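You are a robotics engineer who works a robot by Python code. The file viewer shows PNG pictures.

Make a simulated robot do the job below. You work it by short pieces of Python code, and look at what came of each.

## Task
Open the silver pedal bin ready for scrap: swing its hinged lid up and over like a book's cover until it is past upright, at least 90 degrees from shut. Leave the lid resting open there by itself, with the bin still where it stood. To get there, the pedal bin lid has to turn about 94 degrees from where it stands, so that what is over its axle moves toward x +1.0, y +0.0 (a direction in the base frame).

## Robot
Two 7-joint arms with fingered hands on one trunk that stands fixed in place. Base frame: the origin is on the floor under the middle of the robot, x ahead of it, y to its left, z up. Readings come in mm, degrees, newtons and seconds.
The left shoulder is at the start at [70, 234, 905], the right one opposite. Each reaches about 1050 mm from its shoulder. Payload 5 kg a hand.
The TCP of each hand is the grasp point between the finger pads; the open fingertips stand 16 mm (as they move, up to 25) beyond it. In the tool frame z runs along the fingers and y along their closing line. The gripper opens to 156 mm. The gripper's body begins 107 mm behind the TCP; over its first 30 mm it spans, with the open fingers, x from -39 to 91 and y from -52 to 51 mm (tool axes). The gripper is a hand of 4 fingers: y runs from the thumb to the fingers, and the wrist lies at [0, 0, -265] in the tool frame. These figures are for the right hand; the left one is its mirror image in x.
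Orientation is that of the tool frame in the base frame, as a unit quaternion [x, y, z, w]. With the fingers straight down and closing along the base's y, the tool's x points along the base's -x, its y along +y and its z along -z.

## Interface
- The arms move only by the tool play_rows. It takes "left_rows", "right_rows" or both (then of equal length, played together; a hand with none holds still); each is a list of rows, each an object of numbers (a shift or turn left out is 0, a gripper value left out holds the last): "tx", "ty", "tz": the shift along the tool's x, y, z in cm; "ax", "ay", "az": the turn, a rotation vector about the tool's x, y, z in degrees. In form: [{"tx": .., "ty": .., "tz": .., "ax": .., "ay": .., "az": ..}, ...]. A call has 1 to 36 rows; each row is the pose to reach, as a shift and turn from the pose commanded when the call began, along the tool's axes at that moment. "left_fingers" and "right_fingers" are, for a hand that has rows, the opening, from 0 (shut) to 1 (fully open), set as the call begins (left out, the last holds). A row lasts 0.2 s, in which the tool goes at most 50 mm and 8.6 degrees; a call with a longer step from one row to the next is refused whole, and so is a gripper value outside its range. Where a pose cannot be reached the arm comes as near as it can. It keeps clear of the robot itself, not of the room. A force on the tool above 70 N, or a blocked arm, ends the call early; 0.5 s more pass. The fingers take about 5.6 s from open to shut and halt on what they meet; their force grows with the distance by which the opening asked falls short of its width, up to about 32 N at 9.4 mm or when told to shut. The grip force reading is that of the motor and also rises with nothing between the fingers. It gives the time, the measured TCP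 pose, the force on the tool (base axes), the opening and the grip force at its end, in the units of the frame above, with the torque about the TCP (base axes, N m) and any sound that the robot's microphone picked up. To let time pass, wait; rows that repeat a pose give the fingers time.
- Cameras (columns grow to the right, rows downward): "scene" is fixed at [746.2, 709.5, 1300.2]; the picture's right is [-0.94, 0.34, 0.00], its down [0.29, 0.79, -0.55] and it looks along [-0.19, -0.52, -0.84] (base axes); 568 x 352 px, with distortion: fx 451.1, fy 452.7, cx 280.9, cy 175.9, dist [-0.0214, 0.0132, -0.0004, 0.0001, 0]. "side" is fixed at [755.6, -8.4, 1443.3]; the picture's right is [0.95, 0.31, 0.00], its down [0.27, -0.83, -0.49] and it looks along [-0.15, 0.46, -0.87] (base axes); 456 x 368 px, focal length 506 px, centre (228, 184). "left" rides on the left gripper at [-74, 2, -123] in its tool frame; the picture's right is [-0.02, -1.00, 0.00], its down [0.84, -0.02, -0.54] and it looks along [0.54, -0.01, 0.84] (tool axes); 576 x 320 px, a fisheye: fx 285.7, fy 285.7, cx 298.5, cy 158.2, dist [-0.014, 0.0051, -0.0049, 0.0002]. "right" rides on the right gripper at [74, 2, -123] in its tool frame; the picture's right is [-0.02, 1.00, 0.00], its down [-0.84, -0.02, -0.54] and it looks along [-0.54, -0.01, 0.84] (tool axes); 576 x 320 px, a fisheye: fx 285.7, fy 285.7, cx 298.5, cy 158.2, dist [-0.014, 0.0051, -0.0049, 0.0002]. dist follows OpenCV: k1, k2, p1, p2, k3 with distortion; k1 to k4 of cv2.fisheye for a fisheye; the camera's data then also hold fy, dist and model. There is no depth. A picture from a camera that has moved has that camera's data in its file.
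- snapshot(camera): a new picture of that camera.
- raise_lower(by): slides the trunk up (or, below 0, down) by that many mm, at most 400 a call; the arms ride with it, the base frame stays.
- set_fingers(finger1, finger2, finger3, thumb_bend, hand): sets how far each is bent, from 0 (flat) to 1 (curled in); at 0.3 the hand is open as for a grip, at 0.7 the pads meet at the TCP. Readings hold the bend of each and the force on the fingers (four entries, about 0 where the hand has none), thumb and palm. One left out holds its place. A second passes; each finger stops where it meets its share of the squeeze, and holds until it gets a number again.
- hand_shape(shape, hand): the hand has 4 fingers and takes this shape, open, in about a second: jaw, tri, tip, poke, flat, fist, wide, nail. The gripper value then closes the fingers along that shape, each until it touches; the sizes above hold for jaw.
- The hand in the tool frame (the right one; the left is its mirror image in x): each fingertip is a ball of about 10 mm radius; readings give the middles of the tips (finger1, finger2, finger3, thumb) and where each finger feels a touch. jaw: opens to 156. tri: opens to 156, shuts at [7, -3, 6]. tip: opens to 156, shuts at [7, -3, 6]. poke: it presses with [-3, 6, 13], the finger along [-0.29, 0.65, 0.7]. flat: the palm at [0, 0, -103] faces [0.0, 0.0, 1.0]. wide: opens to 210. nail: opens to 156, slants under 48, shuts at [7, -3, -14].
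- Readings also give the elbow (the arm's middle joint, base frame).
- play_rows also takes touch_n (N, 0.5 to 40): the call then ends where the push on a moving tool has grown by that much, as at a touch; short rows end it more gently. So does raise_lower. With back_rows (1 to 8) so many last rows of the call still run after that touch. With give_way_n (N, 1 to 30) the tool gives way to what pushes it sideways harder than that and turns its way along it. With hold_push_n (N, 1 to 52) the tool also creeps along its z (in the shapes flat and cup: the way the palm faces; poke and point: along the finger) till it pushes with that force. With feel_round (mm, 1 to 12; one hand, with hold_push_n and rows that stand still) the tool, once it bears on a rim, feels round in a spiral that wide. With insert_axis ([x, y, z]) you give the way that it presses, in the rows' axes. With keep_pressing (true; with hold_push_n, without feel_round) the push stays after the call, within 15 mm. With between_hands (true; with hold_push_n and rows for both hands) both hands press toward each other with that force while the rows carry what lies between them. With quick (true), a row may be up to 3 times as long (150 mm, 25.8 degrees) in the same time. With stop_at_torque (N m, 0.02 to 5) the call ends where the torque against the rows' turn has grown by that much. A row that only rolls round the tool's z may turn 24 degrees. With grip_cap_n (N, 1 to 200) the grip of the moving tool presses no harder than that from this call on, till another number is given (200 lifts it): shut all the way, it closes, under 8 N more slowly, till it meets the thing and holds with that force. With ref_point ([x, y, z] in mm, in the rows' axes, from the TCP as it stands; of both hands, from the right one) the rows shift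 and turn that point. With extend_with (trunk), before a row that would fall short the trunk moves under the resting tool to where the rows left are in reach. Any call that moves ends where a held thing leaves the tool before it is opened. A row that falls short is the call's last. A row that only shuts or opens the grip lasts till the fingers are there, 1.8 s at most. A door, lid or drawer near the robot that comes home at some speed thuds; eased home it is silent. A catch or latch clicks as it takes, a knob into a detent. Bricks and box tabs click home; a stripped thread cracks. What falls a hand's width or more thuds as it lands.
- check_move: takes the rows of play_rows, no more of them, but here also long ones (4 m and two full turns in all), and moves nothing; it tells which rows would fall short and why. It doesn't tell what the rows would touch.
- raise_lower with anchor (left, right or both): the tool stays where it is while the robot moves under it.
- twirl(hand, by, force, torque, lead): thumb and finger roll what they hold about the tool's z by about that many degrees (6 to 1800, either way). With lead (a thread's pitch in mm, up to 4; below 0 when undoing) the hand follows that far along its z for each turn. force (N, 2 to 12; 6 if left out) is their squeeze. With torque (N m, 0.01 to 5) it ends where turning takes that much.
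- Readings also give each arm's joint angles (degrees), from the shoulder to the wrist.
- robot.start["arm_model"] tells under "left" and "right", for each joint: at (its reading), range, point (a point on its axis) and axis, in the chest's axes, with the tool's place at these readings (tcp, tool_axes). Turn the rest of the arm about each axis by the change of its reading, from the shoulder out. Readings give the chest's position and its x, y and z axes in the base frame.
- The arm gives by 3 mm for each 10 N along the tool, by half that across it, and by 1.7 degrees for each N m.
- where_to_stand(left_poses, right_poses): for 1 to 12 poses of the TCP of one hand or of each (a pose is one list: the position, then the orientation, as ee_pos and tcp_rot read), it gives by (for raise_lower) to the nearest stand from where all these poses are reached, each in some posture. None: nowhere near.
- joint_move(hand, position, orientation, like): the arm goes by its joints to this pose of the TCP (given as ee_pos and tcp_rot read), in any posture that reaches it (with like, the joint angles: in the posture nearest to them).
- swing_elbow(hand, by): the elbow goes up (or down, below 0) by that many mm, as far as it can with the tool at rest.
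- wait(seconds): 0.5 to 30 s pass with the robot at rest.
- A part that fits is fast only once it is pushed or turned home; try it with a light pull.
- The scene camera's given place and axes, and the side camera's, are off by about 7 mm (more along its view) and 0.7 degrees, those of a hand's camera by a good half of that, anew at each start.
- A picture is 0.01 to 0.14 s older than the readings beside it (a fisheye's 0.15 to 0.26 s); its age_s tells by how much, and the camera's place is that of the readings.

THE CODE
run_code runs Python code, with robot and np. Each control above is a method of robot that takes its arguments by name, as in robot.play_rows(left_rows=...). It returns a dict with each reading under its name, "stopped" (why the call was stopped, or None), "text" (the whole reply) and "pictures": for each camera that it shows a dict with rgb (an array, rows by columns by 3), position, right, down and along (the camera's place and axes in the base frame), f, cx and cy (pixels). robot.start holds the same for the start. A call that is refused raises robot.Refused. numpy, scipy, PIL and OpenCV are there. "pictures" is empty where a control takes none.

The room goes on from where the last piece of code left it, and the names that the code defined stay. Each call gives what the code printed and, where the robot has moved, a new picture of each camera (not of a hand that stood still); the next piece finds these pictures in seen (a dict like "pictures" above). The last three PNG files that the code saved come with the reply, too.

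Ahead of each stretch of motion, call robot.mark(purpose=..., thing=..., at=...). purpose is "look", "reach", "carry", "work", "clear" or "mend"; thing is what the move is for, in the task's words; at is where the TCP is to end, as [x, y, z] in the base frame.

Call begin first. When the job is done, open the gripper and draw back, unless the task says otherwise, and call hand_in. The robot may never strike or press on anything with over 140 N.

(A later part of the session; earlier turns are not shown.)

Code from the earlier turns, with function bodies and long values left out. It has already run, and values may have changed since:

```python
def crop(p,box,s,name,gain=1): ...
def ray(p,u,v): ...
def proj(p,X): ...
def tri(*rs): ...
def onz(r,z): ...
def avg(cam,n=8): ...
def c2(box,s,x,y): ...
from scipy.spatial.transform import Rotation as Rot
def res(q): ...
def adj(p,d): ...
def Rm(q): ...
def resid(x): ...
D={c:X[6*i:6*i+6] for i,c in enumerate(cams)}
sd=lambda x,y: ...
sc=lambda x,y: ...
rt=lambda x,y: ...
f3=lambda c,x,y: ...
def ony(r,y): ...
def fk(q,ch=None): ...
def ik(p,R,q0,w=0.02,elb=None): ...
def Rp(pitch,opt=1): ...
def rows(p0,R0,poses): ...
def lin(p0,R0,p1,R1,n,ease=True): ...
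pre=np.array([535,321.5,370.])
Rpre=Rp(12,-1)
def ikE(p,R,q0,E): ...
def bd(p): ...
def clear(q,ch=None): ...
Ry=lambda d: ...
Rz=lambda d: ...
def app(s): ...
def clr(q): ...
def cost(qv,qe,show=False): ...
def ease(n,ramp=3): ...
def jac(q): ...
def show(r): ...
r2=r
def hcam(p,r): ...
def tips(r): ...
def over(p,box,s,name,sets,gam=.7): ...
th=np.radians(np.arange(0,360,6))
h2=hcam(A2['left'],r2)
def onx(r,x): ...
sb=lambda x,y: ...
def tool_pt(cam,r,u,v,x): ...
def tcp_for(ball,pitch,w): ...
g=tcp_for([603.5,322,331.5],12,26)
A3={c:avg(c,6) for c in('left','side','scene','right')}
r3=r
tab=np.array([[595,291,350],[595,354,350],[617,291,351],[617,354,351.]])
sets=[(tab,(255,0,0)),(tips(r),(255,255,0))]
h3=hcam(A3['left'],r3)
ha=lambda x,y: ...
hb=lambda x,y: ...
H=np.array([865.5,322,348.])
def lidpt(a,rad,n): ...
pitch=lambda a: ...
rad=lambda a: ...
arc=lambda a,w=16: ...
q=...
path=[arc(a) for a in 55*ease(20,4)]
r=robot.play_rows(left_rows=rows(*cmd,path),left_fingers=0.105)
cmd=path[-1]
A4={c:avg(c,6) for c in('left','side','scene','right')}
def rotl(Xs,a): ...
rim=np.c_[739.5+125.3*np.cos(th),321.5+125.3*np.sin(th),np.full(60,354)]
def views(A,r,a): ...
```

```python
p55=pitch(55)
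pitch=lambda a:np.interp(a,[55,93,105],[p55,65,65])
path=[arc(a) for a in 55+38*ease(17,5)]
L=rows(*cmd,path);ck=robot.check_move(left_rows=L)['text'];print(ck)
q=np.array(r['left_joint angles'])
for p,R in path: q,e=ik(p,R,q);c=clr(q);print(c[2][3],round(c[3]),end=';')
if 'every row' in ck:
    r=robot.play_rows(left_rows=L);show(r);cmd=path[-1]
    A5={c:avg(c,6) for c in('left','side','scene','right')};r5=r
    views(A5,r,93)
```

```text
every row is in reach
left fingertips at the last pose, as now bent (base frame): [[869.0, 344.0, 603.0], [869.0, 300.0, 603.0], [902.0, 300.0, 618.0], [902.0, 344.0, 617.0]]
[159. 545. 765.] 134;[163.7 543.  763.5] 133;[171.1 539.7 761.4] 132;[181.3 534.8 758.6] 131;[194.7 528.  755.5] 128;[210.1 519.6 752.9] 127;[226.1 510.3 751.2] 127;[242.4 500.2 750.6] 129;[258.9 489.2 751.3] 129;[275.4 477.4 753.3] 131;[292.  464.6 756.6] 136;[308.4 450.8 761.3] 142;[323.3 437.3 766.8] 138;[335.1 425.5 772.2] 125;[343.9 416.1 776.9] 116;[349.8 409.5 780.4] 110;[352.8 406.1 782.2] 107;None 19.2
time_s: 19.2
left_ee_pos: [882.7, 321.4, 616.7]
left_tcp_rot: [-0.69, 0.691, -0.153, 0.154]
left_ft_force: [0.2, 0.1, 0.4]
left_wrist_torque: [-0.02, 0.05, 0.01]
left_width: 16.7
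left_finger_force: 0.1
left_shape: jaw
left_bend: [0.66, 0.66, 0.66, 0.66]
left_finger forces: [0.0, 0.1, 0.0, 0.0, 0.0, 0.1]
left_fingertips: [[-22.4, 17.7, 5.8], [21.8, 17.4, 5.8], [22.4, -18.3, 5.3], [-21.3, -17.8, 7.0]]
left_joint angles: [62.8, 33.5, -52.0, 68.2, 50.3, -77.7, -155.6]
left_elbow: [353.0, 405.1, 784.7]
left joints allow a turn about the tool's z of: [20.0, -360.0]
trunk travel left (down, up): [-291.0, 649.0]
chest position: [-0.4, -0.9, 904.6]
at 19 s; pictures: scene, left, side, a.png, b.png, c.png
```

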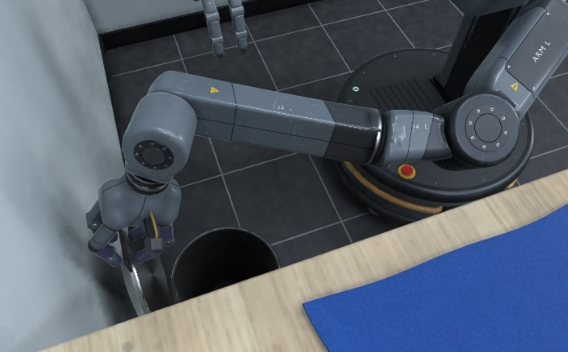

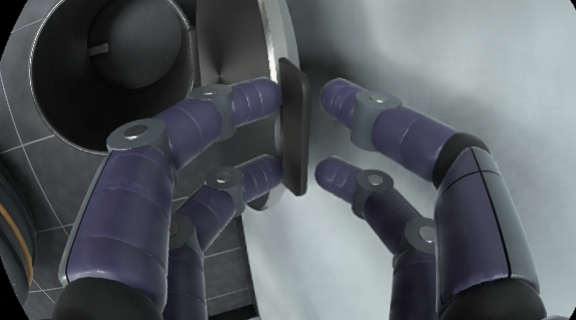

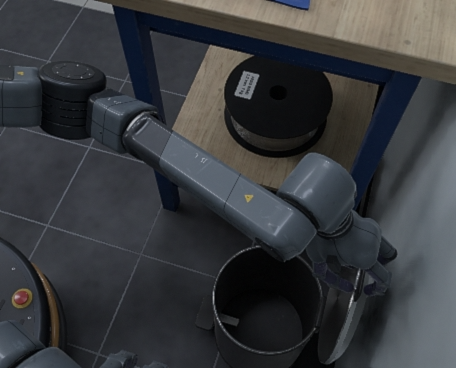

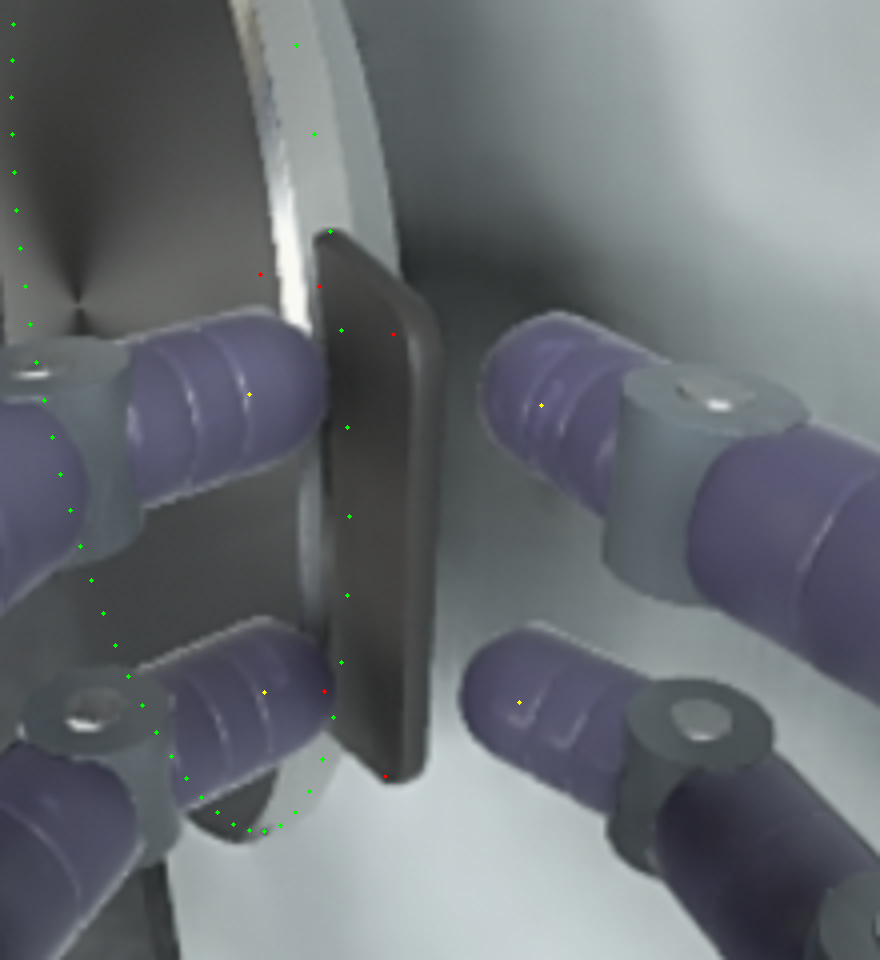

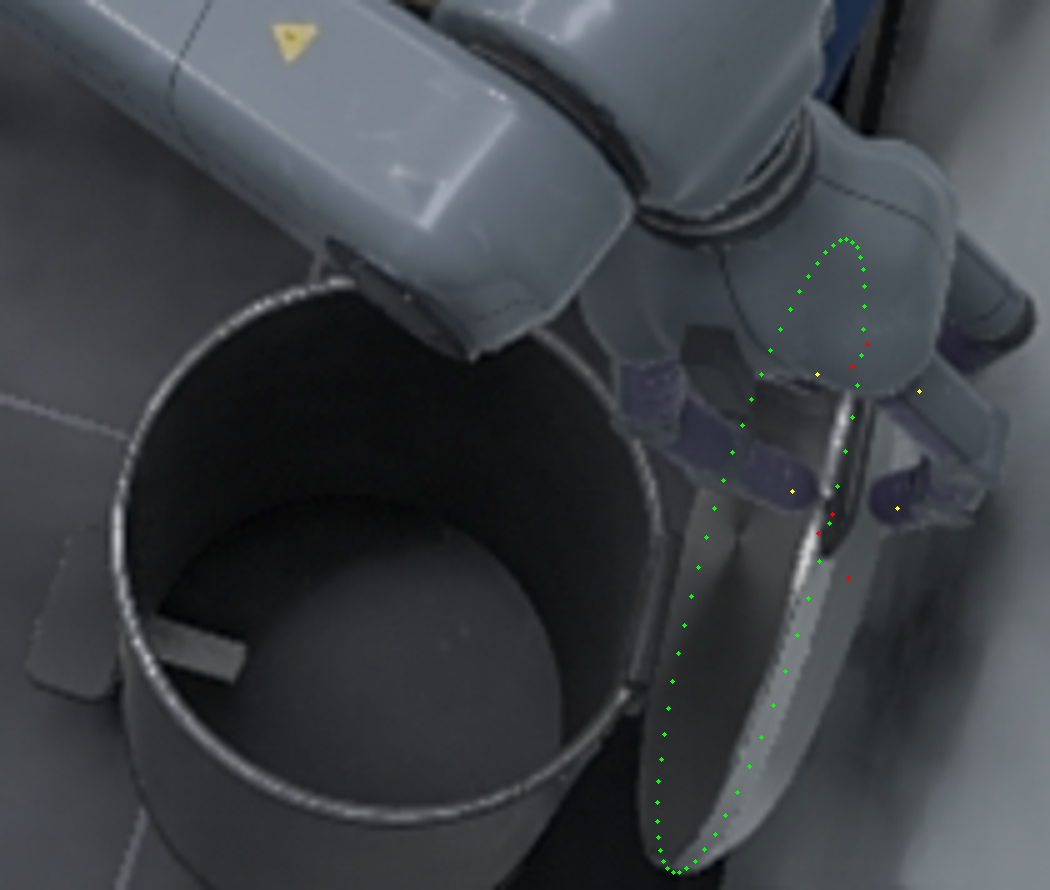

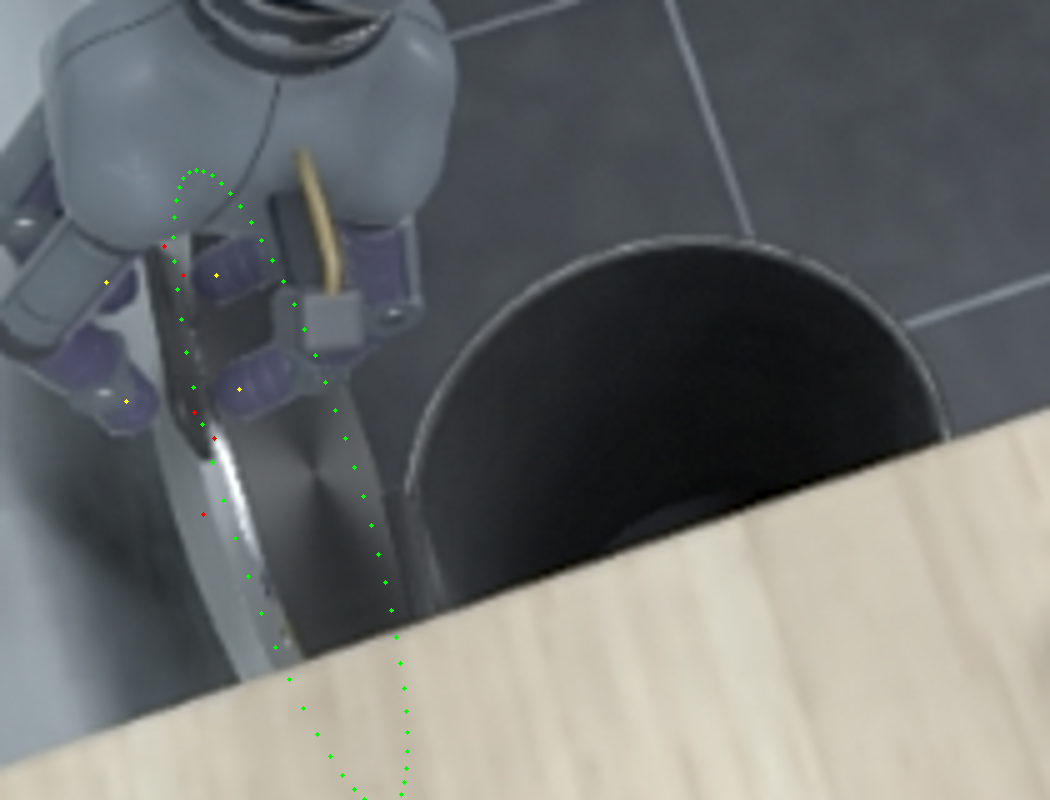

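```python
pitch=lambda a:np.interp(a,[93,96.5],[65,61])
rad=lambda a:np.interp(a,[93,96.5],[255,259])
path=[arc(a) for a in np.linspace(93,96.5,6)[1:]]
robot.mark(purpose='work',thing='pedal bin lid',at=path[-1][0].tolist())
r=robot.play_rows(left_rows=rows(*cmd,path),touch_n=1.5);show(r)
cmd=path[-1] if r['stopped'] is None else (np.array(r['left_ee_pos']),Rm(r['left_tcp_rot']))
A6={c:avg(c,6) for c in('left','side','scene','right')};r6=r
views(A6,r,96.5)
```

```text
stopped in row 3 (left hand): the force on the tool changed by as much as was asked; the commanded pose now lies on the row's line, as far along as the tool got 20.4
time_s: 20.4
left_ee_pos: [887.6, 322.0, 616.8]
left_tcp_rot: [-0.688, 0.69, -0.161, 0.16]
left_ft_force: [-0.6, -0.4, -0.4]
left_wrist_torque: [-0.01, -0.02, -0.01]
left_width: 16.7
left_finger_force: 0.1
left_shape: jaw
left_bend: [0.66, 0.66, 0.66, 0.66]
left_finger forces: [0.0, 0.2, 0.0, 0.1, 0.0, 0.0]
left_fingertips: [[-22.4, 17.7, 5.8], [22.3, 18.0, 7.3], [22.4, -18.3, 5.3], [-21.3, -17.8, 7.0]]
left_joint angles: [62.6, 33.6, -51.9, 68.3, 49.7, -76.4, -155.6]
left_elbow: [352.1, 409.2, 779.5]
left joints allow a turn about the tool's z of: [20.0, -360.0]
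trunk travel left (down, up): [-291.0, 649.0]
chest position: [-0.4, -0.9, 904.6]
stopped in row 3 (left hand): the force on the tool changed by as much as was asked; the commanded pose now lies on the row's line, as far along as the tool got
at 20 s; pictures: scene, left, side, a.png, b.png, c.png
```

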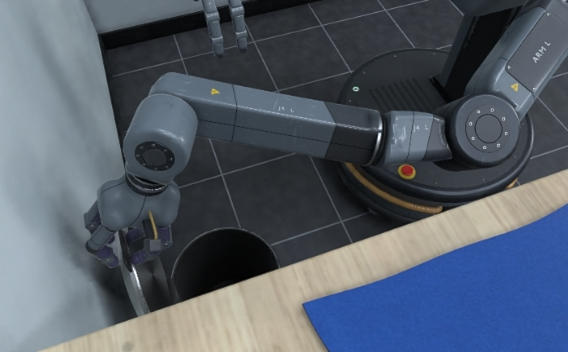

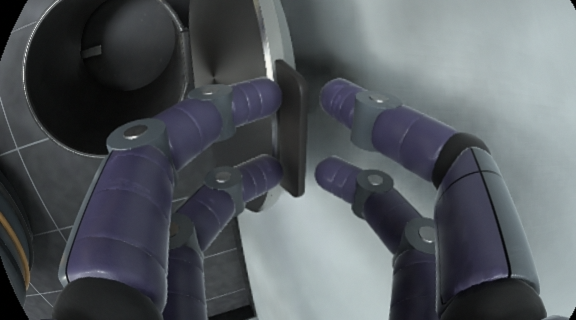

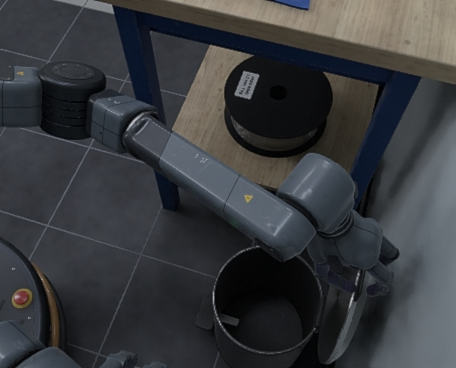

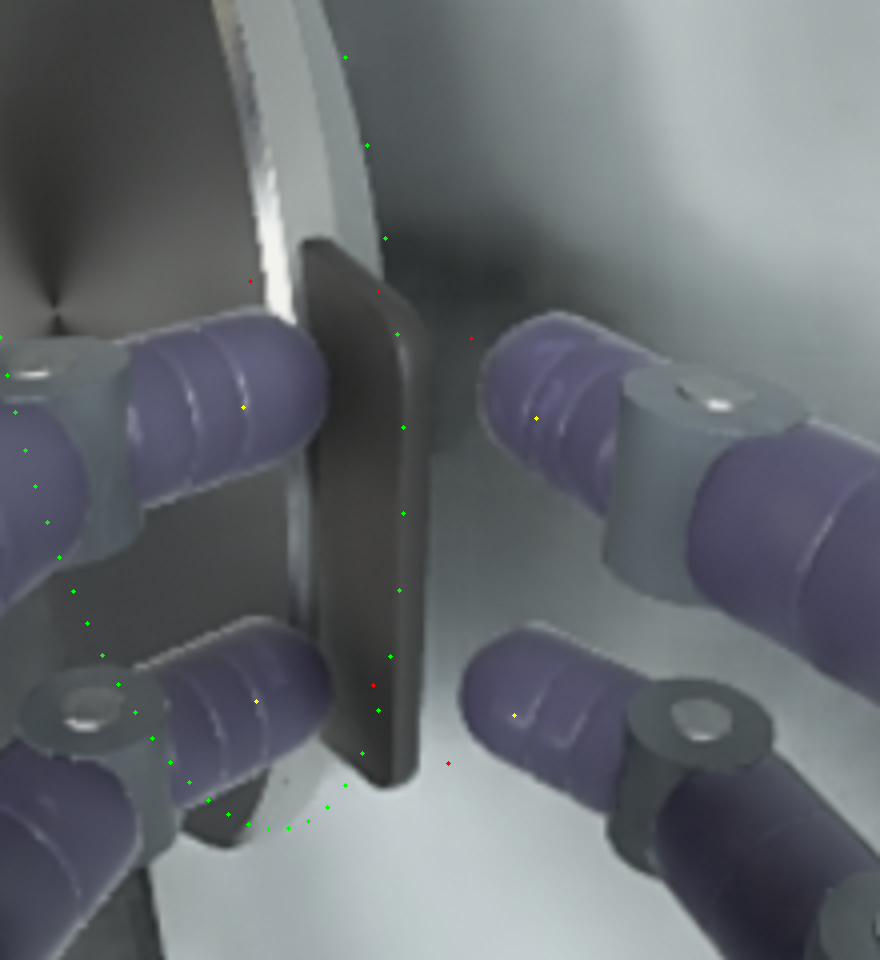

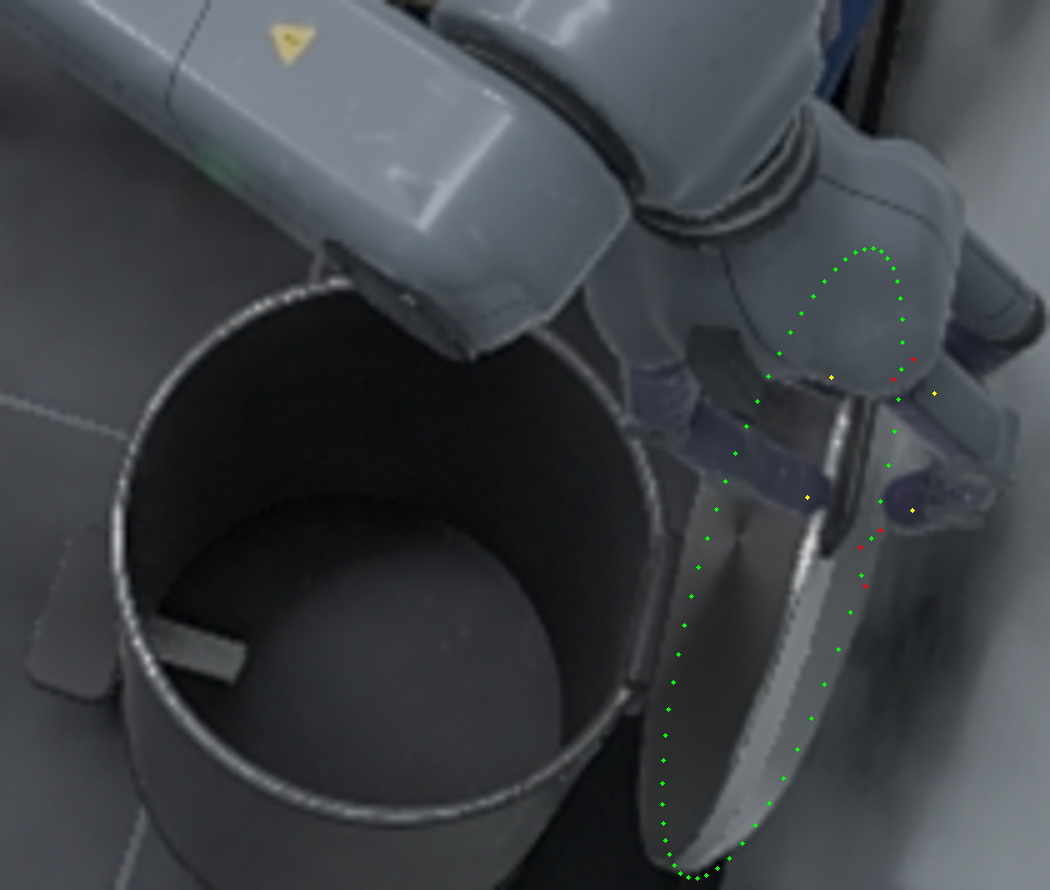

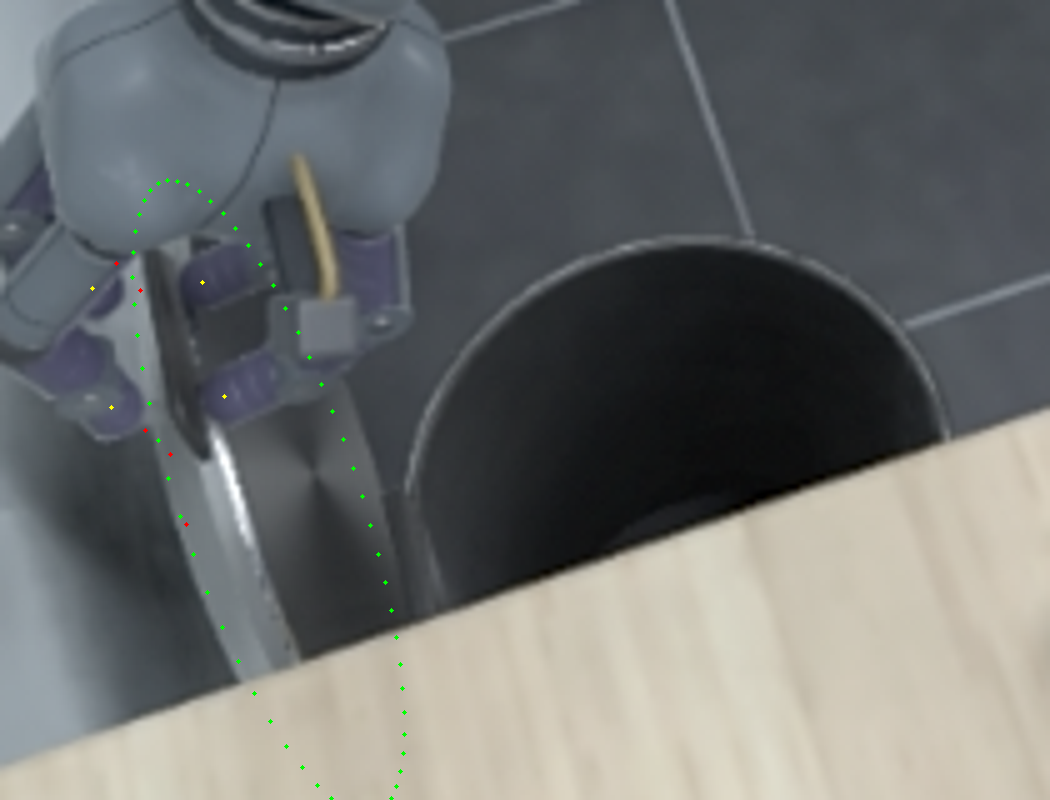

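```python
pa,Ra=cmd;pe=np.array([735,290,700.]);Re=Rp(58,-1)
c1=pa-80*Ra[:,2];c2p=np.array([810,310,700.])
rvv=Rot.from_matrix(Ra.T@Re).as_rotvec()
path=[((1-s)**3*pa+3*s*(1-s)**2*c1+3*s*s*(1-s)*c2p+s**3*pe,Ra@Rot.from_rotvec(rvv*s).as_matrix()) for s in ease(15,2)]
q=np.array(r['left_joint angles']);m=[]
for p,R in path: q,e=ik(p,R,q);m.append(round(clr(q)[3]))
L=rows(*cmd,path);ck=robot.check_move(left_rows=L)['text'];print(ck,m)
if 'every row' in ck and min(m)>100:
    robot.mark(purpose='clear',thing='pedal bin lid',at=pe.tolist())
    r=robot.play_rows(left_rows=L,left_fingers=1.0);show(r);cmd=path[-1]
    A7={c:avg(c,6) for c in('left','side','scene','right')};r7=r
    views(A7,r,94)
```

```text
every row is in reach
left fingertips at the last pose, as now bent (base frame): [[722.0, 311.0, 685.0], [723.0, 267.0, 684.0], [753.0, 268.0, 704.0], [753.0, 312.0, 703.0]] [108, 115, 124, 134, 135, 130, 125, 120, 115, 111, 106, 103, 100, 99, 98]
at 20 s; pictures: scene, side
```

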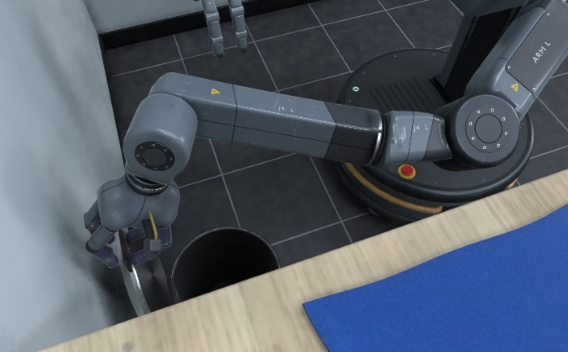

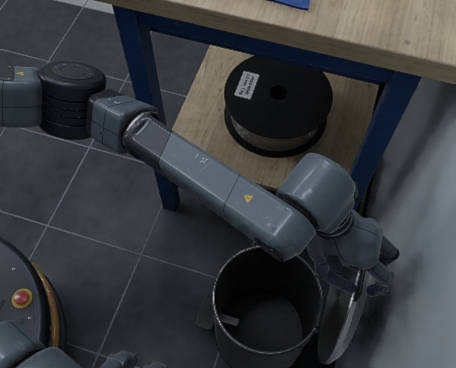

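```python
pe=np.array([735,265,675.]);c2p=np.array([810,300,685.])
path=[((1-s)**3*pa+3*s*(1-s)**2*c1+3*s*s*(1-s)*c2p+s**3*pe,Ra@Rot.from_rotvec(rvv*s).as_matrix()) for s in ease(16,2)]
q=np.array(r['left_joint angles']);m=[]
for p,R in path: q,e=ik(p,R,q);m.append(round(clr(q)[3]))
L=rows(*cmd,path);ck=robot.check_move(left_rows=L)['text'];print(ck,m,[(round(l['ty'],2),round(l['tz'],2)) for l in L[:4]])
if 'every row' in ck and min(m)>100:
    robot.mark(purpose='clear',thing='pedal bin lid',at=pe.tolist())
    r=robot.play_rows(left_rows=L,left_fingers=1.0);show(r);cmd=path[-1]
    A7={c:avg(c,6) for c in('left','side','scene','right')};r7=r
    views(A7,r,94)
```

```text
every row is in reach
left fingertips at the last pose, as now bent (base frame): [[723.0, 286.0, 660.0], [723.0, 242.0, 659.0], [753.0, 243.0, 679.0], [754.0, 287.0, 678.0]] [108, 114, 123, 131, 139, 134, 130, 126, 123, 120, 117, 115, 113, 112, 112, 112] [(0.01, -0.65), (0.08, -1.87), (0.27, -3.24), (0.58, -4.46)]
None 24.0
time_s: 24.0
left_ee_pos: [734.0, 264.9, 674.2]
left_tcp_rot: [0.681, -0.678, 0.196, -0.197]
left_ft_force: [0.0, 0.6, -0.5]
left_wrist_torque: [0.0, 0.0, -0.01]
left_width: 154.5
left_finger_force: 0.1
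left_shape: jaw
left_bend: [0.3, 0.3, 0.3, 0.31]
left_finger forces: [0.0, 0.1, 0.1, 0.0, 0.0, 0.1]
left_fingertips: [[-22.1, 87.1, 6.2], [22.6, 88.1, 6.0], [22.3, -86.9, 6.4], [-21.8, -86.9, 5.7]]
left_joint angles: [47.3, 53.0, -45.7, 113.4, 46.6, -83.8, -133.9]
left_elbow: [256.3, 500.8, 765.5]
left joints allow a turn about the tool's z of: [40.0, -290.0]
trunk travel left (down, up): [-291.0, 649.0]
chest position: [-0.3, -0.8, 904.6]
at 24 s; pictures: scene, left, side, a.png, b.png, c.png
```

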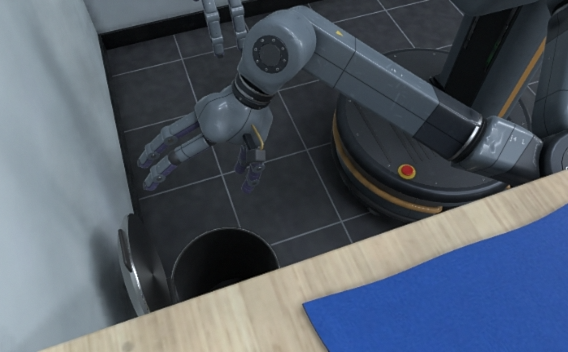

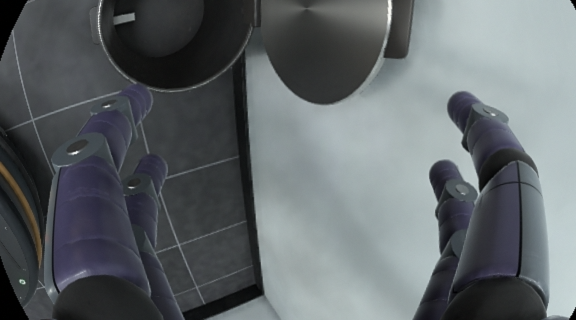

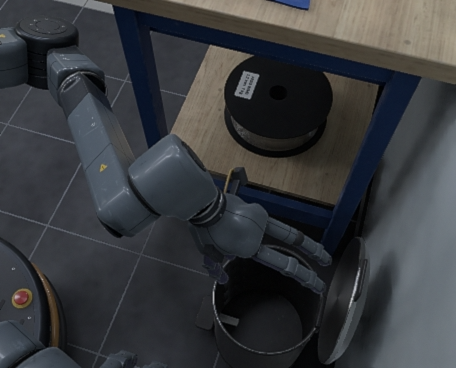

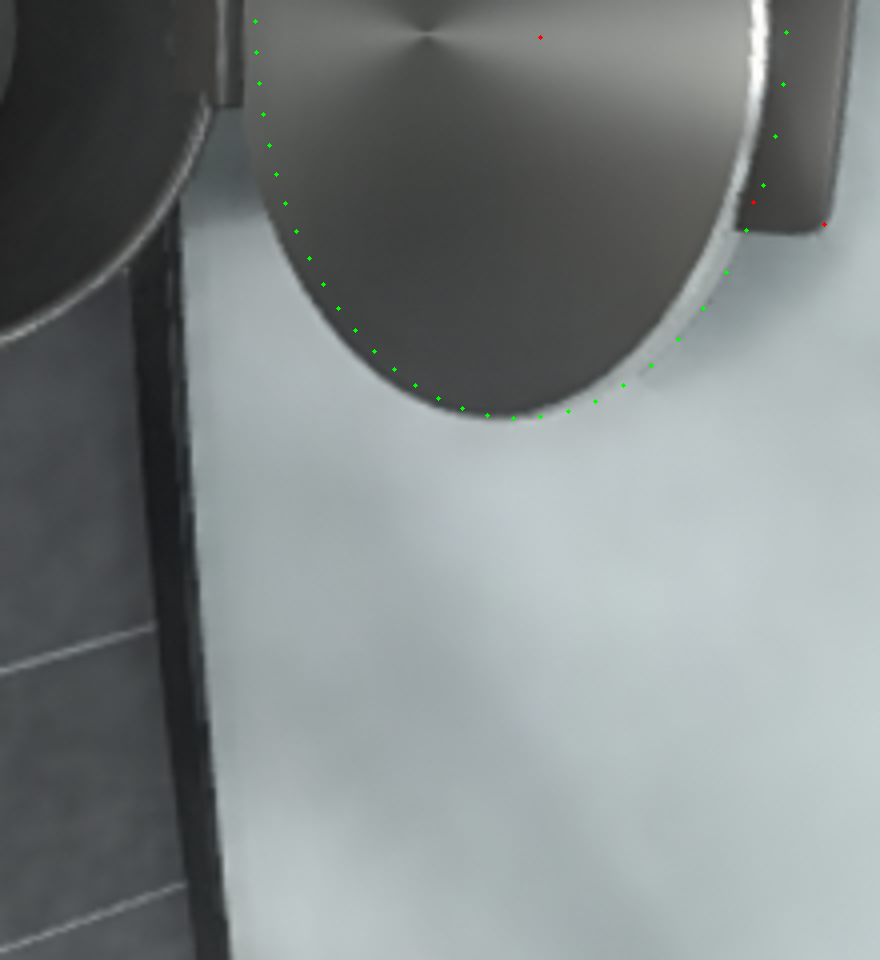

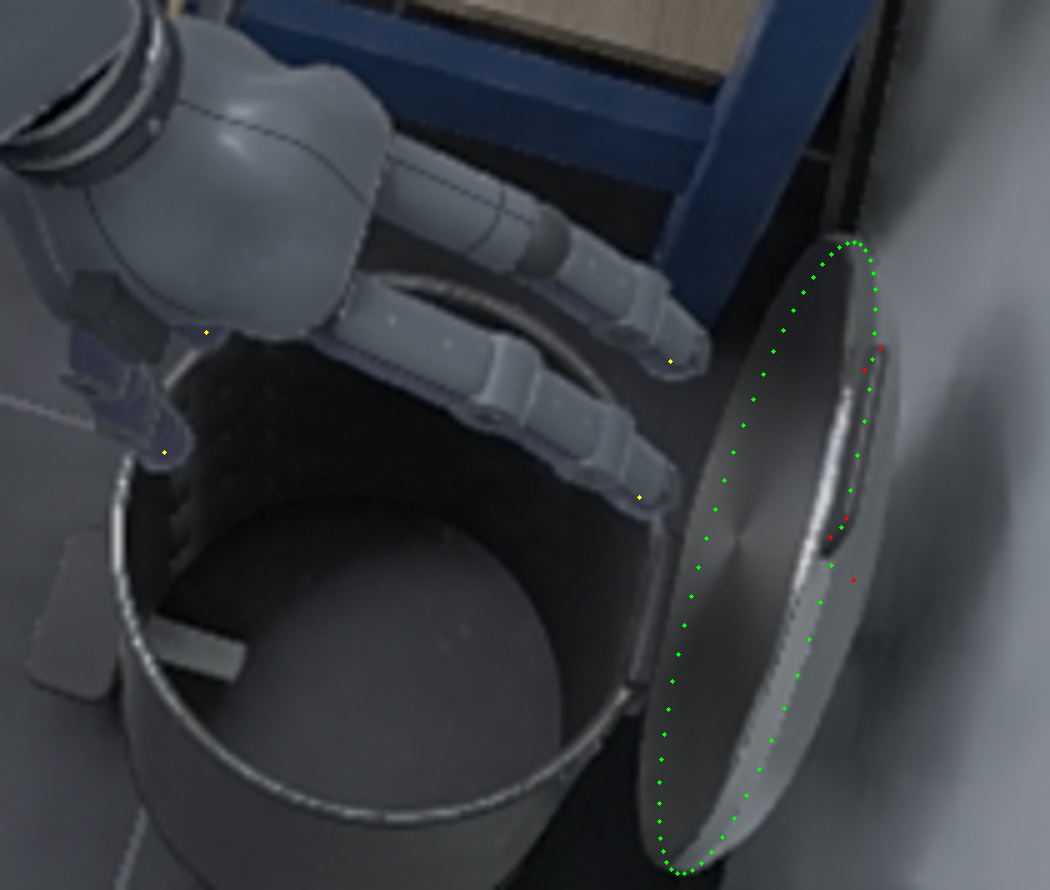

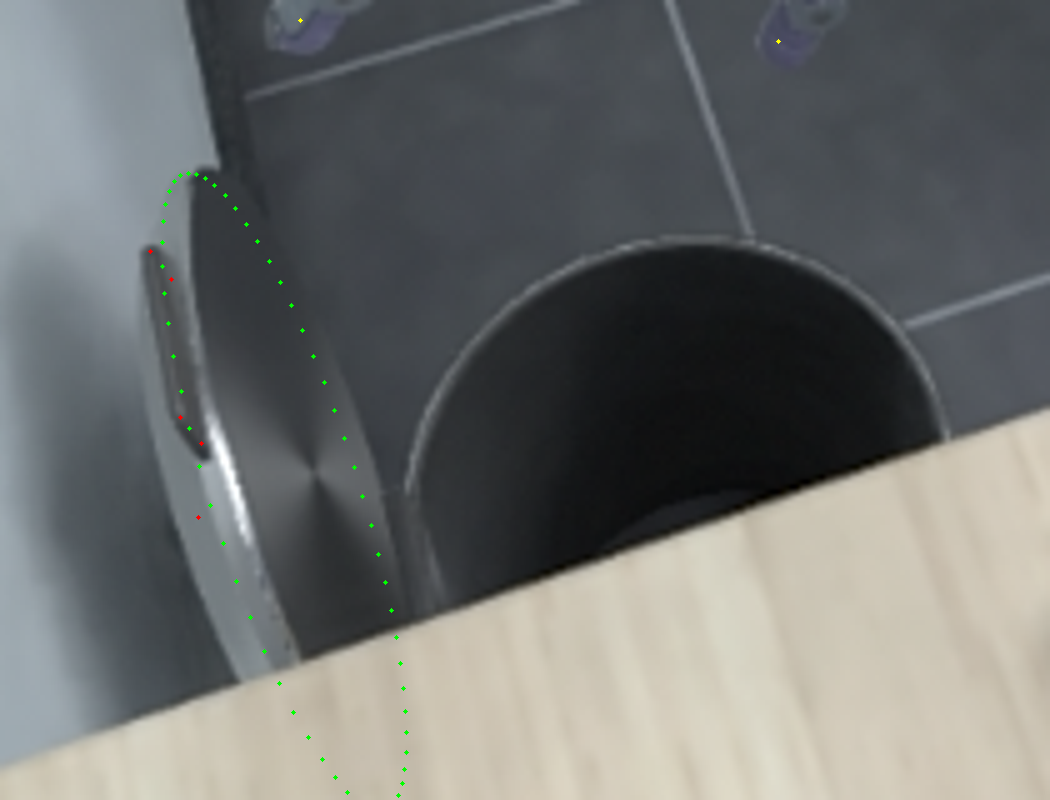

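Request:
hand_in()

```text
Handed in.
```

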